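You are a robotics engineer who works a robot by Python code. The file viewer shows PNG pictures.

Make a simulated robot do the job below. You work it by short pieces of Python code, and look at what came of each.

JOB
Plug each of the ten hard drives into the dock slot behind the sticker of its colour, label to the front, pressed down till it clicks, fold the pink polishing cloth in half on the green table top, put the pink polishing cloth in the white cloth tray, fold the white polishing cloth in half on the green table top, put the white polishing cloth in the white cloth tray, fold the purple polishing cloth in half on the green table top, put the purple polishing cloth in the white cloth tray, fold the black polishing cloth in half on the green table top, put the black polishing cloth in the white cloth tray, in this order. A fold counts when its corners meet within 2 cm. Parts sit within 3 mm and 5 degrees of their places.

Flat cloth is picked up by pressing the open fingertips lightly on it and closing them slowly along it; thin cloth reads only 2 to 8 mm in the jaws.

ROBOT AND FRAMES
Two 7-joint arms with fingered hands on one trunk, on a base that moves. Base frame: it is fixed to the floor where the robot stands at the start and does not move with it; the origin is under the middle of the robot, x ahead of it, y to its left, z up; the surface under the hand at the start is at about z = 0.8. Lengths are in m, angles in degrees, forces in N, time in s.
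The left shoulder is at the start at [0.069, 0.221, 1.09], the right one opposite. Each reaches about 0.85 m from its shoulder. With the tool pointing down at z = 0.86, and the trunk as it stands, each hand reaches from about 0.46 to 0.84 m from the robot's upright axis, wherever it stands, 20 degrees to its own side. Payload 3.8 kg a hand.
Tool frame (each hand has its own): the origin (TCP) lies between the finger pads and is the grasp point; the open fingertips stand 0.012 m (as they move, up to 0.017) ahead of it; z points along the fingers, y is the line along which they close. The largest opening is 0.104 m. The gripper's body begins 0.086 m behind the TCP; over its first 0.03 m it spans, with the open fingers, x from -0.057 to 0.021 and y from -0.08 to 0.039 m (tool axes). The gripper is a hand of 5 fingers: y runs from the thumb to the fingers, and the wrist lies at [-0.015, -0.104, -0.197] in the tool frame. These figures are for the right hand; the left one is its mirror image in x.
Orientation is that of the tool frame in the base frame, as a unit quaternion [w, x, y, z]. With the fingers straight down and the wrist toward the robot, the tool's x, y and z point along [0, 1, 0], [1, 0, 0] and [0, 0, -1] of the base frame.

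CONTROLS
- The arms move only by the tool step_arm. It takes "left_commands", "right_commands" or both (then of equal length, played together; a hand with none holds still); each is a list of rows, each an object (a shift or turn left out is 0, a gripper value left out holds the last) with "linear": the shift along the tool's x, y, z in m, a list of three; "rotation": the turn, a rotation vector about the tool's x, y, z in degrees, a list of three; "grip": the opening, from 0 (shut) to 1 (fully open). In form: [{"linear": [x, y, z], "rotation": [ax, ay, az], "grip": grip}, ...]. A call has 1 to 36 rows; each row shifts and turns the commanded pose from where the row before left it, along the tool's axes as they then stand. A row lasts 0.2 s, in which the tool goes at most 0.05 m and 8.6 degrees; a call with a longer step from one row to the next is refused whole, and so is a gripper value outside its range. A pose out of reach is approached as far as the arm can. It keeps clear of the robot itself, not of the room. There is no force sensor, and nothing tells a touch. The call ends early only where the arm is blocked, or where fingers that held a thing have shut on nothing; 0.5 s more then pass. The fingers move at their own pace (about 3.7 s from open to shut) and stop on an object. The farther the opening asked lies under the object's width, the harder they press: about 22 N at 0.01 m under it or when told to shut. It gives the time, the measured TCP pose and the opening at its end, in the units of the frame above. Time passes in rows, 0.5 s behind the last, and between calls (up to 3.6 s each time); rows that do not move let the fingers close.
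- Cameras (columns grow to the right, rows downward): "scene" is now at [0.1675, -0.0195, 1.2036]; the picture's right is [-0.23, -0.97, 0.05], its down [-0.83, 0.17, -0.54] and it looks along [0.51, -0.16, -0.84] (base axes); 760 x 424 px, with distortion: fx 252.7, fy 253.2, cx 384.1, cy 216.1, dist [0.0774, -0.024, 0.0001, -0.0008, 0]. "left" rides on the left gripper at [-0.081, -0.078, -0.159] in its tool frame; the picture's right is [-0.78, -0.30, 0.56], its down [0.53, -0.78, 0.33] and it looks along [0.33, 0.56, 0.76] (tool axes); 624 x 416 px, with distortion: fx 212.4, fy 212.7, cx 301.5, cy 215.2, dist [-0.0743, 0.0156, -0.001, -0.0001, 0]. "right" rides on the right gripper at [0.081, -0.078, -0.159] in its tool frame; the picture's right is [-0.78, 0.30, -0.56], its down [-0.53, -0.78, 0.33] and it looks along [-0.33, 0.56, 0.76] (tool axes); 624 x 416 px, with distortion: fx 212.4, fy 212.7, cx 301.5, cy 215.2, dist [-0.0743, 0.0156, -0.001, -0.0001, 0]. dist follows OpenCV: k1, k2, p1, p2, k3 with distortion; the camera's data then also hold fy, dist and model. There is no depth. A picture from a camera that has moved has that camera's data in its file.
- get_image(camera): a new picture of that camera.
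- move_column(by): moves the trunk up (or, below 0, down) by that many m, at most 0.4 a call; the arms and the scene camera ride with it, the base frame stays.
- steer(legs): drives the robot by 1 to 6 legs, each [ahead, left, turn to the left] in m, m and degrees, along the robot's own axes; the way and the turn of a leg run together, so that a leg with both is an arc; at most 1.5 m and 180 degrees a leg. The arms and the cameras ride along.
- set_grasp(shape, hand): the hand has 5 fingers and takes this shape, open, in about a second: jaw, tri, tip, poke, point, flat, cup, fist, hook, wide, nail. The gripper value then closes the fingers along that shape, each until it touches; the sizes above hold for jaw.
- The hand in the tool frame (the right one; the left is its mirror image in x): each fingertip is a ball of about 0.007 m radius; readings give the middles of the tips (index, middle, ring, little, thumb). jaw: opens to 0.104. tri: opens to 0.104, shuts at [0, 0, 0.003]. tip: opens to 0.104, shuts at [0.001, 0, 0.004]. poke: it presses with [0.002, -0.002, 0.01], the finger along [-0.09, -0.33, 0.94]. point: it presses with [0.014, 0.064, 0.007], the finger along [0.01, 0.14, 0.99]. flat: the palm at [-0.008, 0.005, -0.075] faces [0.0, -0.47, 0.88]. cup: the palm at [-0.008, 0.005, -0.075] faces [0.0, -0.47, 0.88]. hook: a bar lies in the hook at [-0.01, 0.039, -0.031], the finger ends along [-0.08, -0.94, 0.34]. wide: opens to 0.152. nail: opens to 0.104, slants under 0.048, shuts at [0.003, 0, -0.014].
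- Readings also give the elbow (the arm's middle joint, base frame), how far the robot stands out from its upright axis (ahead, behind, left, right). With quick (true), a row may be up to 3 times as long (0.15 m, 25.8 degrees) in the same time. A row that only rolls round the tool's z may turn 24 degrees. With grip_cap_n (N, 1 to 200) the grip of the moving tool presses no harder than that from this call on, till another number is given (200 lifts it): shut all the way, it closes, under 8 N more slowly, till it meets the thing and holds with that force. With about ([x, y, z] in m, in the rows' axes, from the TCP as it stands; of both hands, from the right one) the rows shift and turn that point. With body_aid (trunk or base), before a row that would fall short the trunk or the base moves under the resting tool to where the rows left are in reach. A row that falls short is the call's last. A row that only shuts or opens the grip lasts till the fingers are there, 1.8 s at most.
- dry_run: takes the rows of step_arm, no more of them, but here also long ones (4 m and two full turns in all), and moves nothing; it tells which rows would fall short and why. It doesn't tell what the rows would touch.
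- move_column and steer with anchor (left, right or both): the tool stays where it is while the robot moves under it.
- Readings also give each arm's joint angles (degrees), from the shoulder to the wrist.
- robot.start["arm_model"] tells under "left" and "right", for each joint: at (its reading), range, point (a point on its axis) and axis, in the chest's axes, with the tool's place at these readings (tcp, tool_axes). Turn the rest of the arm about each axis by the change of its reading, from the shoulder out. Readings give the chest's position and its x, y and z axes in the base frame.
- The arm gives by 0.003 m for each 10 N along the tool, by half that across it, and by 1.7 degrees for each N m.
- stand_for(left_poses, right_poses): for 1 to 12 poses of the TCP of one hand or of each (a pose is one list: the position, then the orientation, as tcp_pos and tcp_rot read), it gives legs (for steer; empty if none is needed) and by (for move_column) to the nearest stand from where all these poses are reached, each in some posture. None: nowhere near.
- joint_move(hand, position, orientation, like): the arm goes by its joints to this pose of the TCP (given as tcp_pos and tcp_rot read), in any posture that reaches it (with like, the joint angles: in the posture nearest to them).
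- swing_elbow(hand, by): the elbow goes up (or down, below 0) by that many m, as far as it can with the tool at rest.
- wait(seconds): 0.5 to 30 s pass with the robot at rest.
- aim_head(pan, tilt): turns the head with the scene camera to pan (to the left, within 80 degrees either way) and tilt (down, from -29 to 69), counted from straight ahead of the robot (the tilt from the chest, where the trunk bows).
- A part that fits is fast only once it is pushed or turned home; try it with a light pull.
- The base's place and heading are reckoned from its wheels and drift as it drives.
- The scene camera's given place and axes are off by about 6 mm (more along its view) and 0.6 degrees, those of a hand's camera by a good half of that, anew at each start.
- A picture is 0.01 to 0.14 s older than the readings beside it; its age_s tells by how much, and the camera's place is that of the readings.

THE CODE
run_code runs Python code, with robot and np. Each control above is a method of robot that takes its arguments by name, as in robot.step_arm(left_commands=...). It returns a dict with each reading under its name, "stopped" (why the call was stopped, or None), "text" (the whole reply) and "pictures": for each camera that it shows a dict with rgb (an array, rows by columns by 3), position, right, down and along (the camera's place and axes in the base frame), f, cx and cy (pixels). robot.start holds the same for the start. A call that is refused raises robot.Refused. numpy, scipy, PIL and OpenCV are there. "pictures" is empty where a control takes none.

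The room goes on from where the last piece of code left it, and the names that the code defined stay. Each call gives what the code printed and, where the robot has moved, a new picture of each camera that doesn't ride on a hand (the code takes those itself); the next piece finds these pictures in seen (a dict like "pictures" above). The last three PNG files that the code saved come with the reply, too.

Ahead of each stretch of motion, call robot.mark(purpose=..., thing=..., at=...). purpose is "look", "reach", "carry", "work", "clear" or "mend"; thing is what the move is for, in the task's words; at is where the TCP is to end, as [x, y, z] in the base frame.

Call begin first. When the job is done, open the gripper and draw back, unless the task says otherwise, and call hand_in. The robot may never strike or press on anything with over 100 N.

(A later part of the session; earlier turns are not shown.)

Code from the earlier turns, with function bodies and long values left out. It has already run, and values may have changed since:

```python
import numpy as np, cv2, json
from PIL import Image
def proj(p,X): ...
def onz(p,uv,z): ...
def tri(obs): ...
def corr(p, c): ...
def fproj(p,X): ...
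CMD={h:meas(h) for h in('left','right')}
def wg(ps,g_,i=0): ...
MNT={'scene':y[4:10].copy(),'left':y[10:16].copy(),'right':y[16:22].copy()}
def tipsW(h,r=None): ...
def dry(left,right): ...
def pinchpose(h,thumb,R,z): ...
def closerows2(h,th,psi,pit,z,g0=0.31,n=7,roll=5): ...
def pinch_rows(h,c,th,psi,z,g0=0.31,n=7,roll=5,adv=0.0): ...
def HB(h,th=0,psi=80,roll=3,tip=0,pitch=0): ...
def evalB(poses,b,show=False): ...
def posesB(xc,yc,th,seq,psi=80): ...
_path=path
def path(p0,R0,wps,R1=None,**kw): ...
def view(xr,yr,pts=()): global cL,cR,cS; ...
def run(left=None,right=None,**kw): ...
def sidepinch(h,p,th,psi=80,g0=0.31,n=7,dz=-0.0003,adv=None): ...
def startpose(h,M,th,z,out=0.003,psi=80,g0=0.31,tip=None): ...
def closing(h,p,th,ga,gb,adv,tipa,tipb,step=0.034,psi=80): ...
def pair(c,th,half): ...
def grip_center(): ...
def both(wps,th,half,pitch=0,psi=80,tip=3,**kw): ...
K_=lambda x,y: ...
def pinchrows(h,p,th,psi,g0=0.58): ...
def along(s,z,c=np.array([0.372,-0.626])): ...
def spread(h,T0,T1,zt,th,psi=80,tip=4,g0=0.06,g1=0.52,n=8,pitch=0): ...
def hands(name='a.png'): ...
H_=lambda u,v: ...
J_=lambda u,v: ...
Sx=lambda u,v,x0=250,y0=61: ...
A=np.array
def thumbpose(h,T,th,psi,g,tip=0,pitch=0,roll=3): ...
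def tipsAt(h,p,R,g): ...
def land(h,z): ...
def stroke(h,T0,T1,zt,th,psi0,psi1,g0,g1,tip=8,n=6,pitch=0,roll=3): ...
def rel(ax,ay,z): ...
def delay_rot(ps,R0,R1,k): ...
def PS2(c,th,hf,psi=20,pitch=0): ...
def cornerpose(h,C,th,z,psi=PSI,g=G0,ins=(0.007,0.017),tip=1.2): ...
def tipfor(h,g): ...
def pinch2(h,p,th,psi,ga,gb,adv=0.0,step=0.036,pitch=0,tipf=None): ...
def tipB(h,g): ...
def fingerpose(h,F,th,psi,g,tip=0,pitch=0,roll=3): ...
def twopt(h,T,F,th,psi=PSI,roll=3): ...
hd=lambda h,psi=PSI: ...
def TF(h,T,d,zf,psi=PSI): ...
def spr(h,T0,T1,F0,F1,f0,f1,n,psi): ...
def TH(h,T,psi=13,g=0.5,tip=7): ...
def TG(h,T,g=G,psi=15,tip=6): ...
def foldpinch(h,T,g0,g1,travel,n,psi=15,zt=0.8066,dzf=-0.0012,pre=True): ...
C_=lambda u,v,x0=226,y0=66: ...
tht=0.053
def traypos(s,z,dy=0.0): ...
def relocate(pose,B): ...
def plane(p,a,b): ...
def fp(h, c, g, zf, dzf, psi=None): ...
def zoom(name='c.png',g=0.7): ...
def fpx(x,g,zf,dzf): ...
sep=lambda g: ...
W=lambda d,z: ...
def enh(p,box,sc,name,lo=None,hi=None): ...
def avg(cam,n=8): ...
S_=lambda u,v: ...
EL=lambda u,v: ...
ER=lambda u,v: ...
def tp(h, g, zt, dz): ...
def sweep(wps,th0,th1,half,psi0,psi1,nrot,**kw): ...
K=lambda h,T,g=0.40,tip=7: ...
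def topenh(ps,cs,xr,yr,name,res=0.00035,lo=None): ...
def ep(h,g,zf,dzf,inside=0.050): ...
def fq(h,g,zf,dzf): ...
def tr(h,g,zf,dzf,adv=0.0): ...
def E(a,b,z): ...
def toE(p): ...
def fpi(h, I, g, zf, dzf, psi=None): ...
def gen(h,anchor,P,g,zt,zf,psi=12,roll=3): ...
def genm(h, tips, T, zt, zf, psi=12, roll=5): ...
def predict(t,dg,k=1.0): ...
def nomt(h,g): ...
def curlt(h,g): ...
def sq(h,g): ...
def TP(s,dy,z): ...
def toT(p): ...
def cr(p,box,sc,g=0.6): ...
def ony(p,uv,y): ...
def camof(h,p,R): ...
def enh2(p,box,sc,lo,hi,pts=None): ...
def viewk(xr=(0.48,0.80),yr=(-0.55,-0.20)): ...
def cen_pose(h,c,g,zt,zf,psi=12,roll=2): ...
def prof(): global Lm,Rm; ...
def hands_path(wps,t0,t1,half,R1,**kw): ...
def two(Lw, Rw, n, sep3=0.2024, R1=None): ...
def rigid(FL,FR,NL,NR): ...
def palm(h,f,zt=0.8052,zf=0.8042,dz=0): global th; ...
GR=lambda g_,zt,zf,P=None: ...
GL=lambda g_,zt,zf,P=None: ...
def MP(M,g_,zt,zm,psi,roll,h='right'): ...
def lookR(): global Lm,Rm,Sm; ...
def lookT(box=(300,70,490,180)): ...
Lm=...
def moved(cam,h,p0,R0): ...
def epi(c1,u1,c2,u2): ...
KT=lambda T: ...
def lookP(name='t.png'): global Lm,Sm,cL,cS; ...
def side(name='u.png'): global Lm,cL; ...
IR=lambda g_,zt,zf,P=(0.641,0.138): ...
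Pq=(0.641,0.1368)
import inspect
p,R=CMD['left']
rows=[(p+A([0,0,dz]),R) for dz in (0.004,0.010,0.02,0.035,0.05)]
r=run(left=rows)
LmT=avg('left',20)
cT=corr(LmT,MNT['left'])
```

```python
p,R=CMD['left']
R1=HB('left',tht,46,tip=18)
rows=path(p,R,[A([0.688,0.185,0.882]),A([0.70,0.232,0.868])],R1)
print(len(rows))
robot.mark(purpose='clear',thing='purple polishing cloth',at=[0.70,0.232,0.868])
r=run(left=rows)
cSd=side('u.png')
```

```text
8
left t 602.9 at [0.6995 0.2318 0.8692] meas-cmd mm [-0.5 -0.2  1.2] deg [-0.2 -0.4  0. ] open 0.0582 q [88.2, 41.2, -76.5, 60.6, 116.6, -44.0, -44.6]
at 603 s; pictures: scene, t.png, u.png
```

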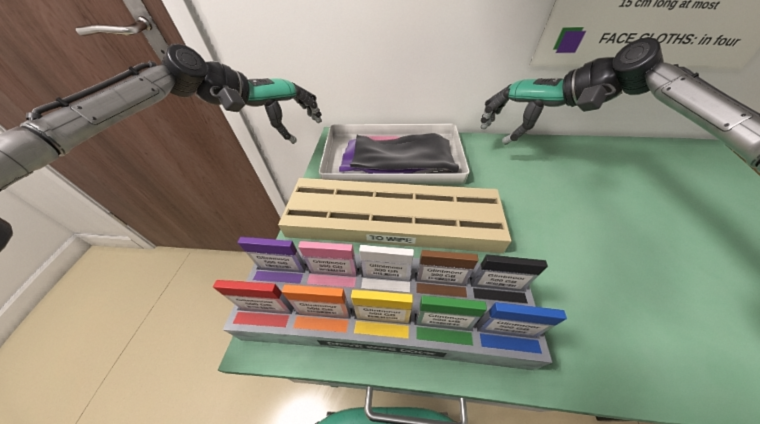

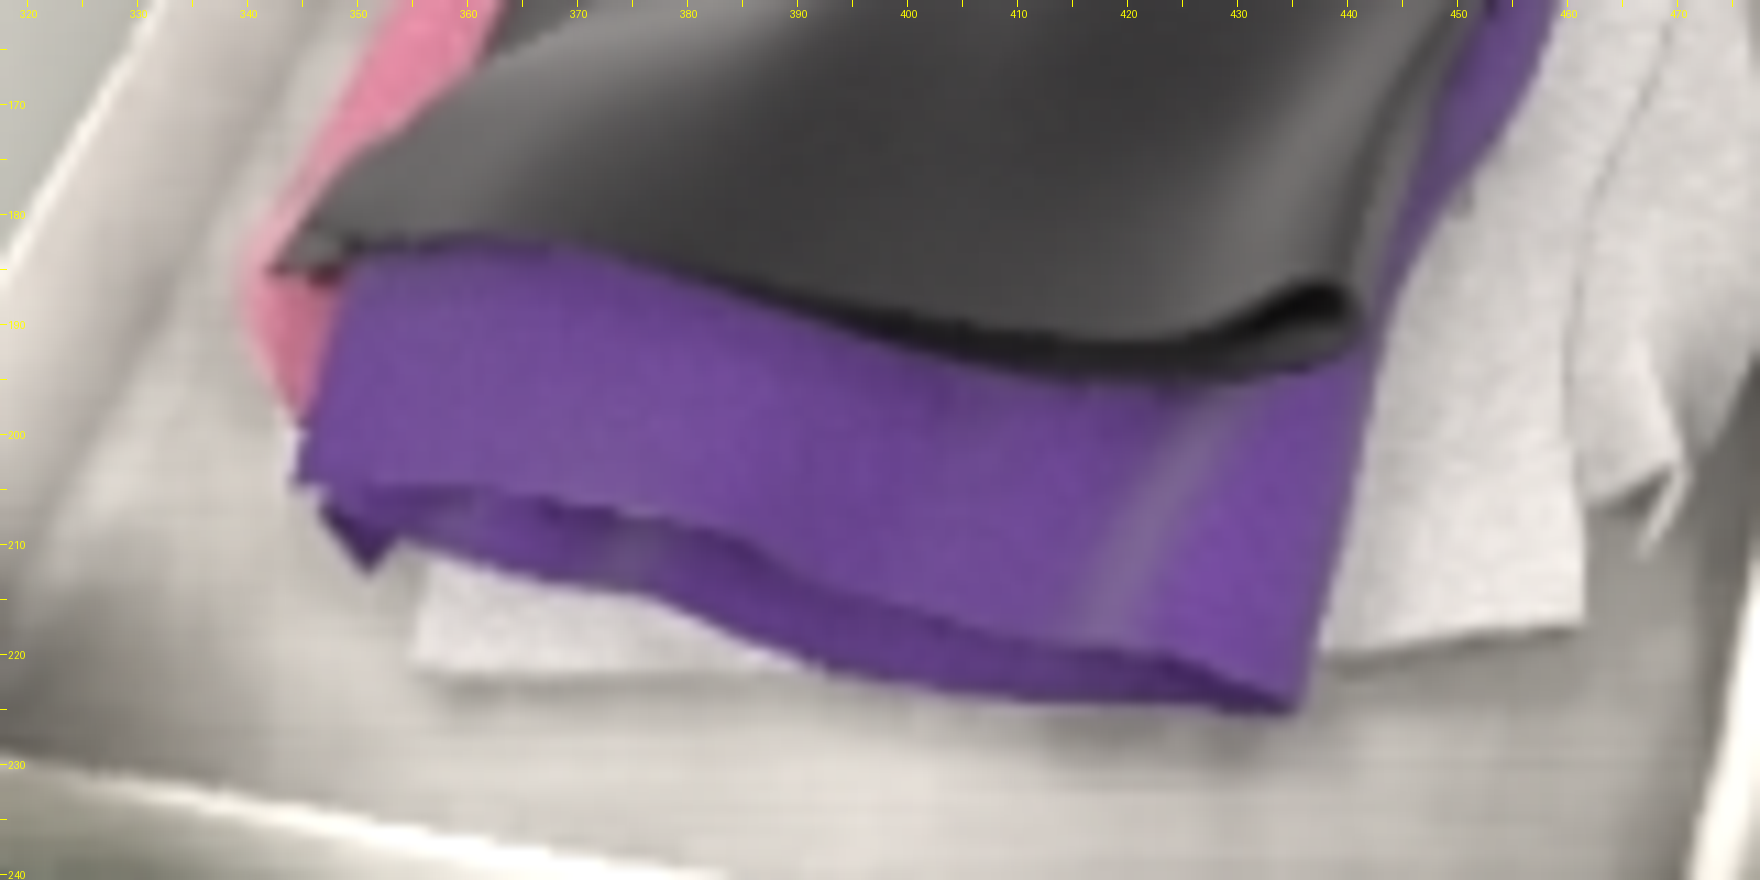

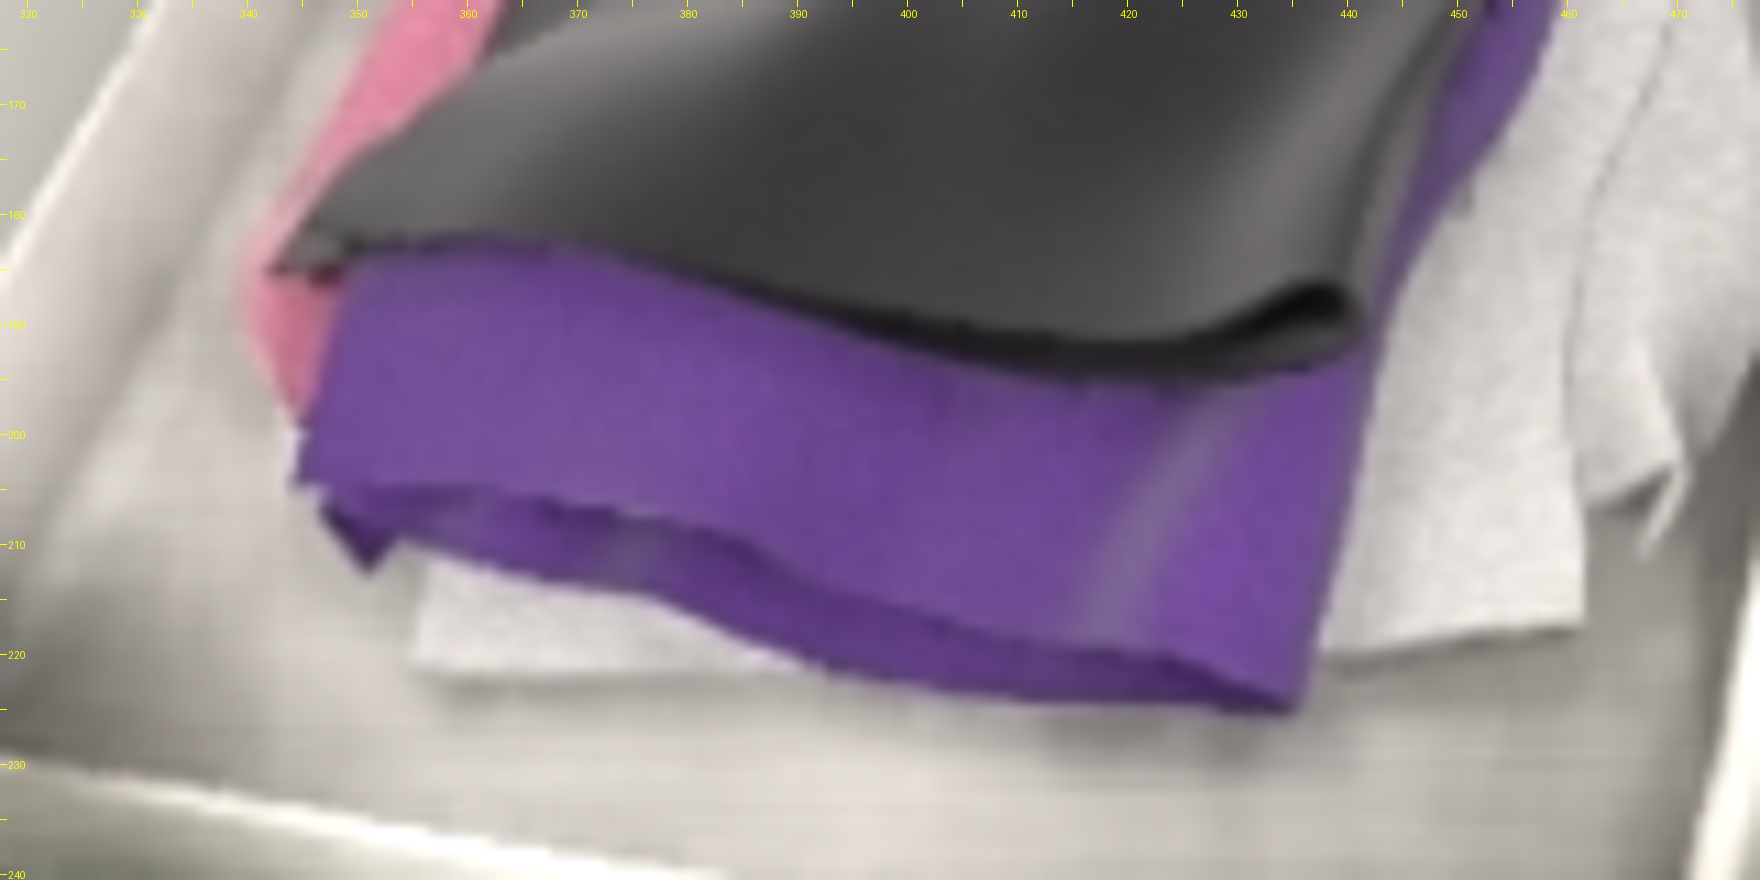

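```python
def T2(a,b,n):
    X,res=tri([(cT,A(a,float)),(cSd,A(b,float))]);print(n,np.round(X,4),res,epi(cT,a,cSd,b));return X
Pt=T2((310.7,224.3),(343.7,204.8),'purple top')
Pb=T2((311.6,228.5),(351,213),'purple bottom')
print('purple',np.linalg.norm(Pt-Pb)*1e3)
Bt=T2((317.3,208.7),(341.5,185.3),'black top')
Bb=T2((320.3,203.7),(346,186.3),'black bottom')
Bt2=T2((317.3,208.7),(346,186.3),'black top alt')
Bb2=T2((320.3,203.7),(341.5,185.3),'black bottom alt')
print('black',np.linalg.norm(Bt-Bb)*1e3,np.linalg.norm(Bt2-Bb2)*1e3)
a=enh2(LmT,(335,285,395,345),14,5,250)
b=enh2(Lm,(430,170,490,230),14,5,250)
Image.fromarray(np.hstack([a,b])).save('u.png')
Image.fromarray(enh2(Lm,(330,170,380,228),18,5,240)).save('t.png')
```

```text
purple top [0.7337 0.1406 0.8154] [array([-0.5, -0.5]), array([0.6, 0.2])] -1.7
purple bottom [0.7304 0.1444 0.8049] [array([1.6, 1.7]), array([-2.2, -0.7])] 5.8
purple 11.638090271509896
black top [0.7385 0.1204 0.8297] [array([-1.4, -1.3]), array([1.6, 0.5])] -4.4
black bottom [0.7425 0.1152 0.8233] [array([1., 1.]), array([-1.2, -0.4])] 3.2
black top alt [0.736  0.1197 0.8282] [array([0.5, 0.5]), array([-0.6, -0.2])] 1.6
black bottom alt [0.7452 0.1159 0.8248] [array([-0.9, -0.8]), array([1. , 0.3])] -2.9
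black 9.22496772735305 10.45489594757544
at 603 s; pictures: u.png, t.png
```

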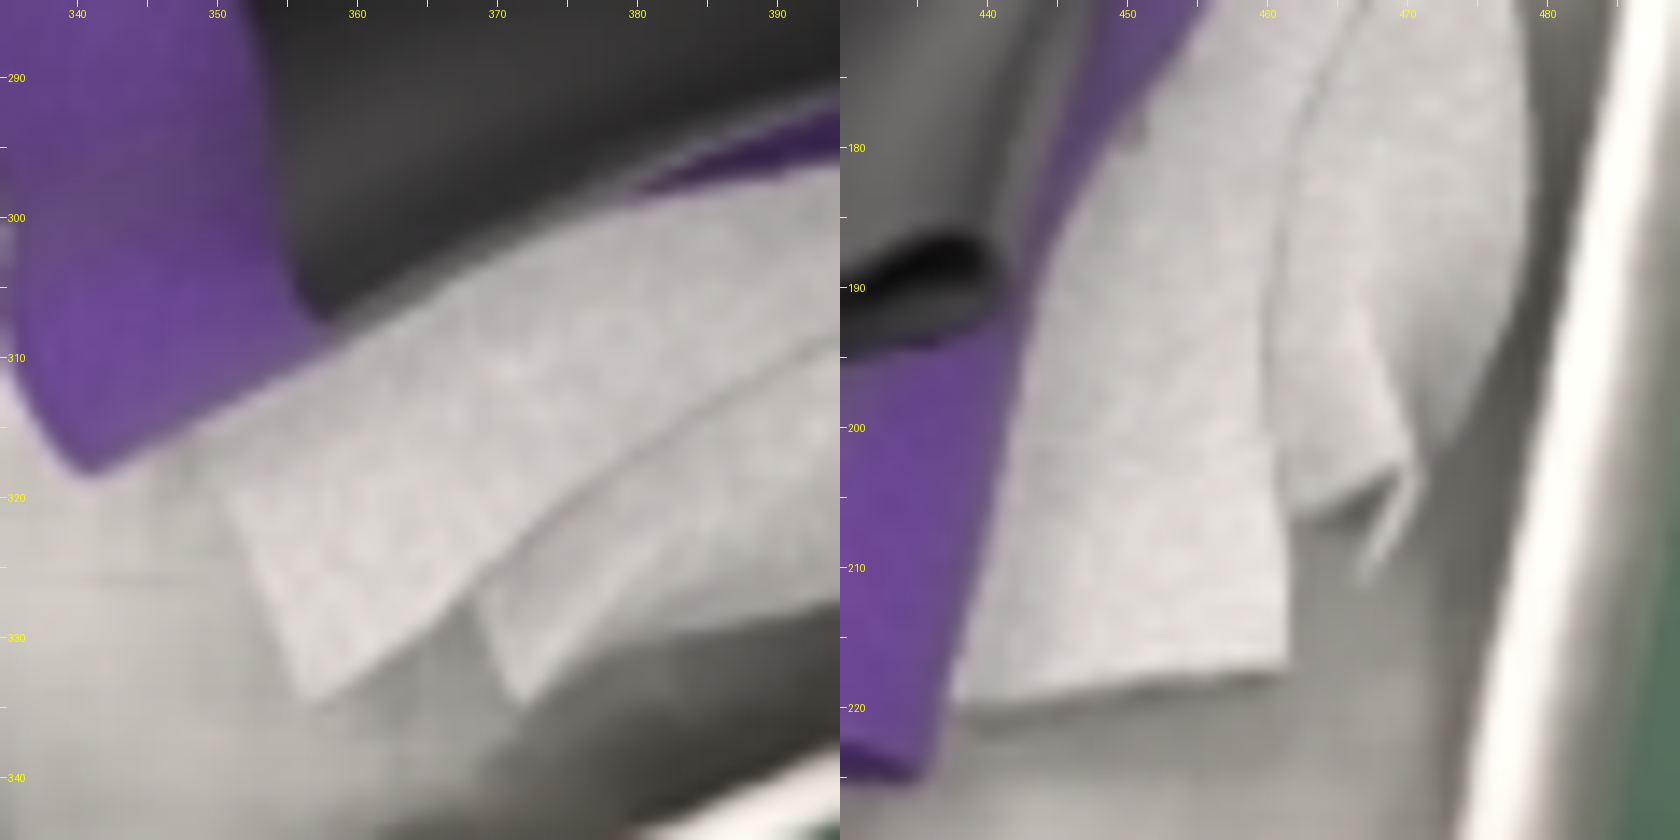

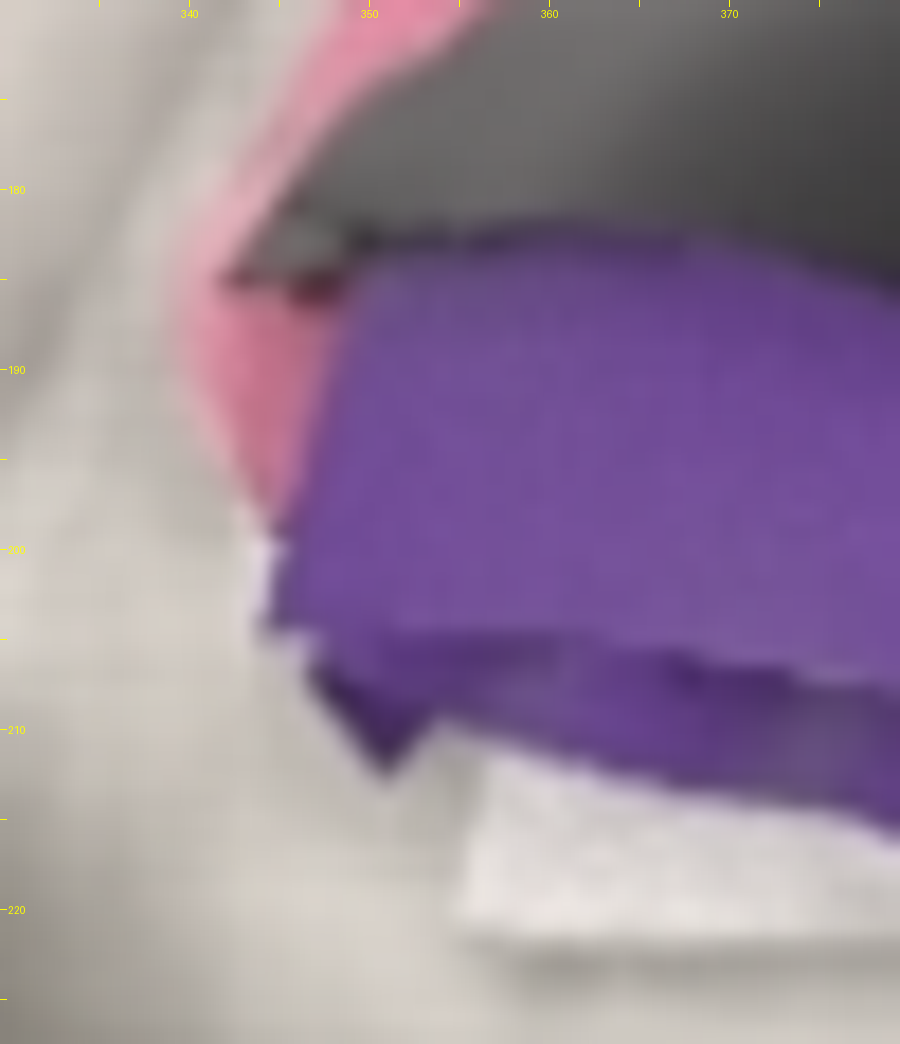

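```python
Wt=T2((356.5,335),(461.5,217.3),'white top')
Wb=T2((372,335.3),(466.8,211.3),'white bottom')
print('white',np.linalg.norm(Wt-Wb)*1e3)
for z in (0.803,0.806,0.81,0.815):
    X=onz(cSd,A([351,213.]),z);print(z,np.round(X,4),round(np.linalg.norm(X-Pt)*1e3,1),np.round(proj(cT,X),1))
Rm=avg('right',14);cR=corr(Rm,MNT['right'])
c=fproj(cR,np.array([[0.675,-0.09,0.82]]))[0].astype(int);print(c)
Image.fromarray(enh2(Rm,(c[0]-85,c[1]-50,c[0]+85,c[1]+40),10,5,240)).save('u.png')
Sm=avg('scene',12)
Image.fromarray(enh2(Sm,(200,110,580,380),4,5,250)).save('t.png')
```

```text
white top [0.6048 0.1376 0.8095] [array([-0.3, -0.6]), array([0.7, 0. ])] -1.1
white bottom [0.6021 0.1263 0.8036] [array([-1.5, -2.3]), array([2.9, 0. ])] -4.4
white 13.085149753045517
0.803 [0.7282 0.1438 0.803 ] 13.9 [314.8 231.8]
0.806 [0.7255 0.1457 0.806 ] 13.4 [313.  233.5]
0.81 [0.7219 0.1481 0.81  ] 14.9 [310.5 235.9]
0.815 [0.7174 0.1512 0.815 ] 19.4 [307.3 239. ]
[217 189]
at 603 s; pictures: u.png, t.png
```

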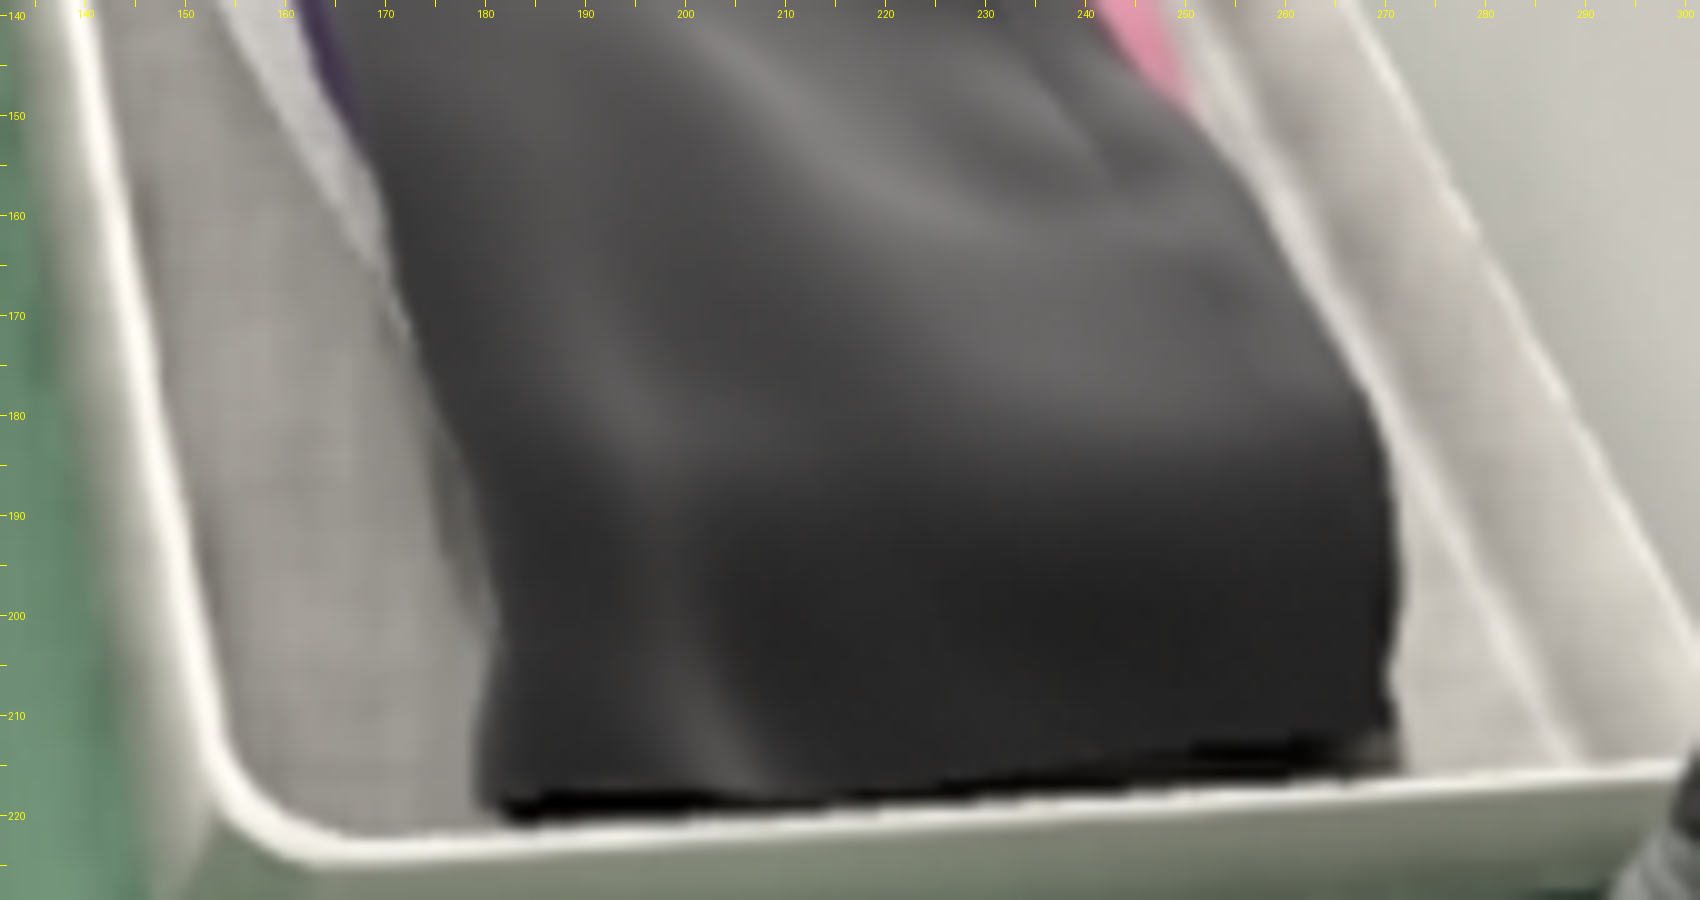

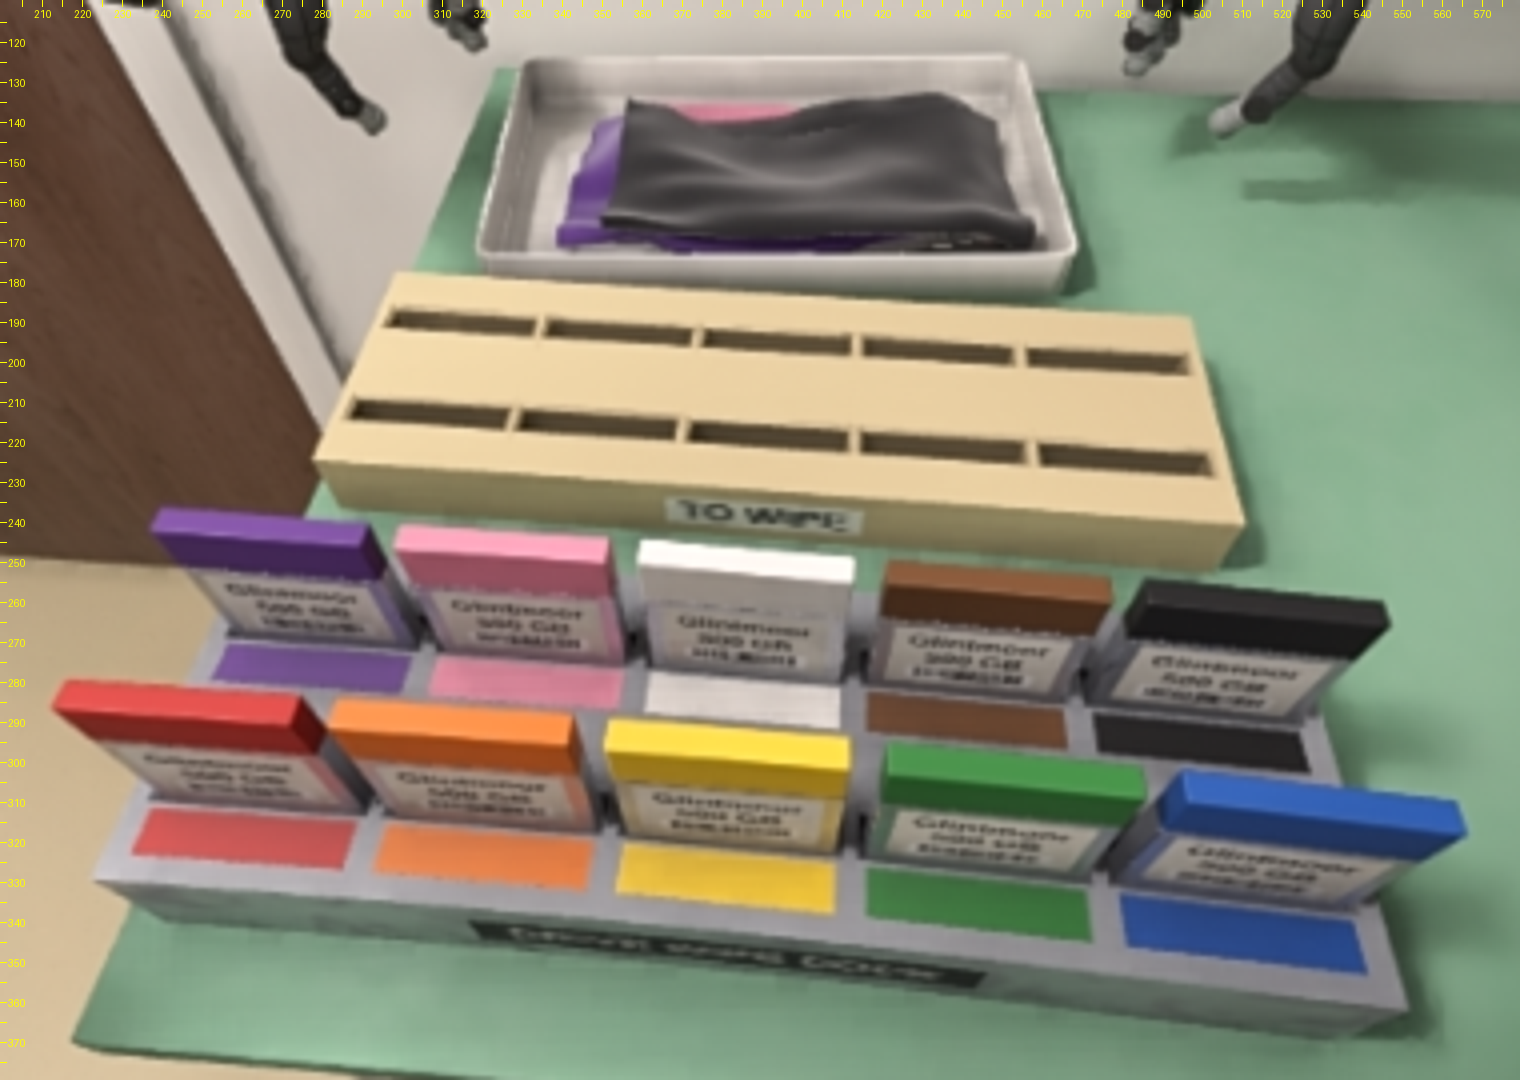

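```python
pl,Rl=CMD['left'];pr,Rr=CMD['right']
el=A([0.63,0.28,1.0]);er=A([0.63,-0.27,1.0])
rl=path(pl,Rl,[pl+A([-0.01,0.01,0.06]),el]);rr=path(pr,Rr,[pr+A([-0.01,-0.01,0.06]),er])
n=max(len(rl),len(rr))
rl=list(rl)+[rl[-1]]*(n-len(rl));rr=list(rr)+[rr[-1]]*(n-len(rr))
rl=wg(rl,1.0,1);rr=wg(rr,1.0,1)
print(n,[np.round(x[0],3).tolist() for x in rl]);print([np.round(x[0],3).tolist() for x in rr])
d=dry(rl,rr);print(d)
```

```text
6 [[0.698, 0.234, 0.879], [0.693, 0.239, 0.908], [0.678, 0.25, 0.942], [0.654, 0.265, 0.971], [0.636, 0.276, 0.992], [0.63, 0.28, 1.0]]
[[0.703, -0.202, 0.88], [0.697, -0.208, 0.912], [0.679, -0.224, 0.945], [0.656, -0.246, 0.971], [0.637, -0.264, 0.992], [0.63, -0.27, 1.0]]
every row is in reach
True
at 603 s; pictures: scene
```

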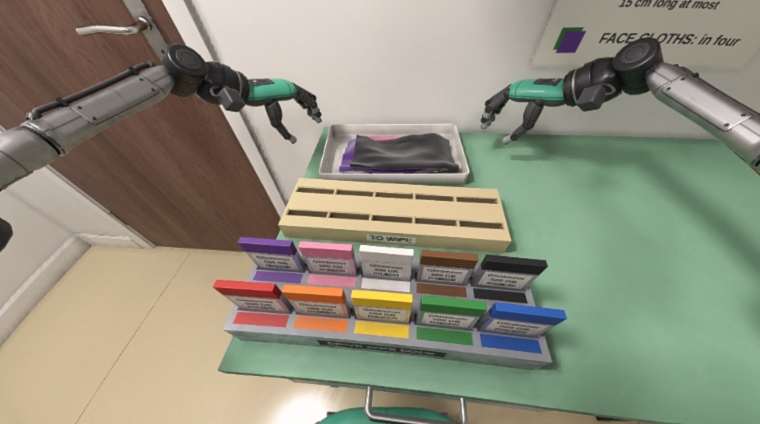

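```python
robot.mark(purpose='clear',thing='white cloth tray',at=[0.63,0.28,1.0])
r=run(left=rl,right=rr)
print(r['stopped'],r['left_opening'],r['right_opening'])
Lf=avg('left',10);Rf=avg('right',10);Sm=avg('scene',10)
cLf=corr(Lf,MNT['left']);cRf=corr(Rf,MNT['right'])
c=fproj(cLf,np.array([[0.68,0.03,0.82]]))[0].astype(int);a=enh2(Lf,(c[0]-70,c[1]-65,c[0]+70,c[1]+65),6,5,245)
c=fproj(cRf,np.array([[0.68,0.0,0.82]]))[0].astype(int);b=enh2(Rf,(c[0]-70,c[1]-65,c[0]+70,c[1]+65),6,5,245)
Image.fromarray(np.hstack([a,b])).save('u.png')
```

```text
left t 604.5 at [0.6284 0.28   1.001 ] meas-cmd mm [-1.6  0.   1. ] deg [ 0.1 -0.3  0. ] open 0.0995 q [101.2, 59.1, -77.8, 80.5, 116.5, -53.2, -32.1]
right t 604.5 at [ 0.6294 -0.2709  1.001 ] meas-cmd mm [-0.6 -0.9  1. ] deg [ 0.2 -0.2 -0.2] open 0.0999 q [90.9, 66.2, -62.6, 79.5, 116.4, -64.2, -38.8]
None 0.0995 0.0999
at 604 s; pictures: scene, t.png, u.png
```

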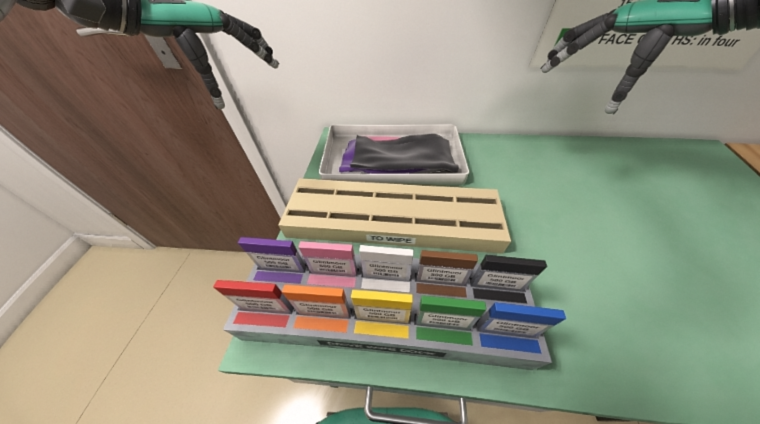

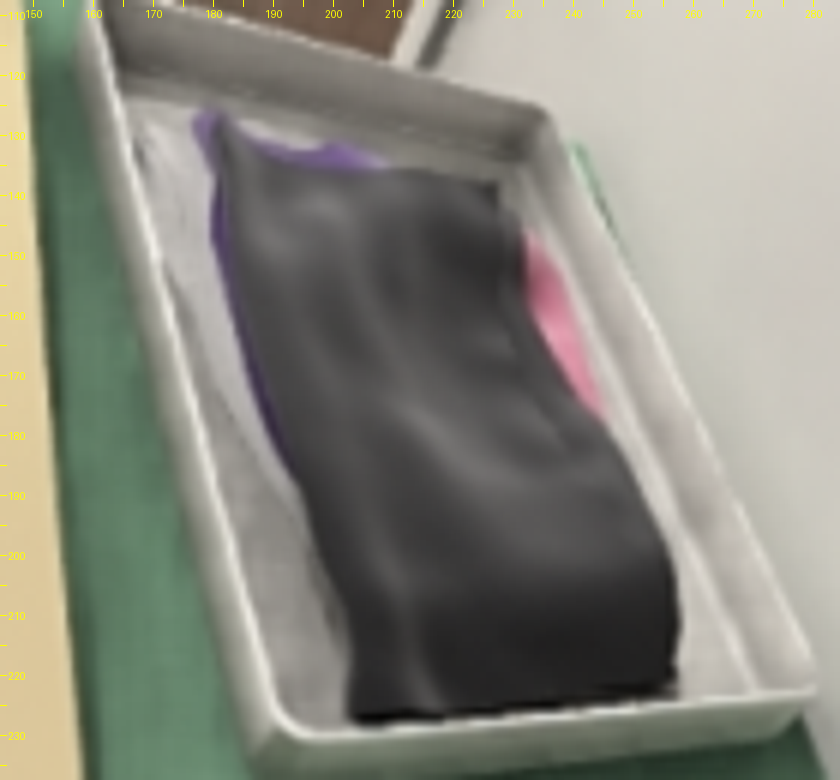

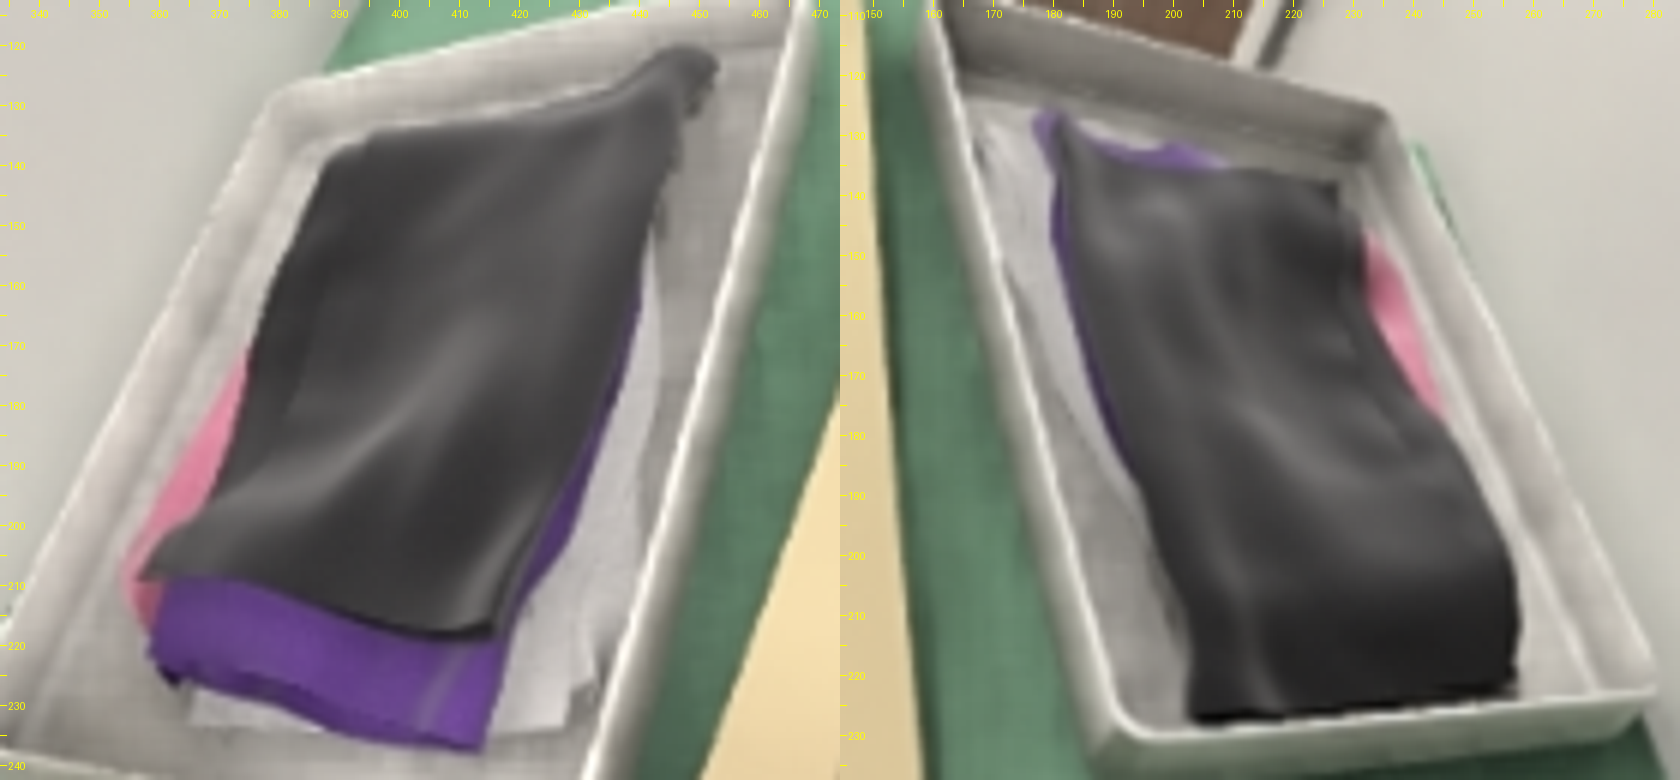

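Request:
hand_in()

```text
Handed in.
```

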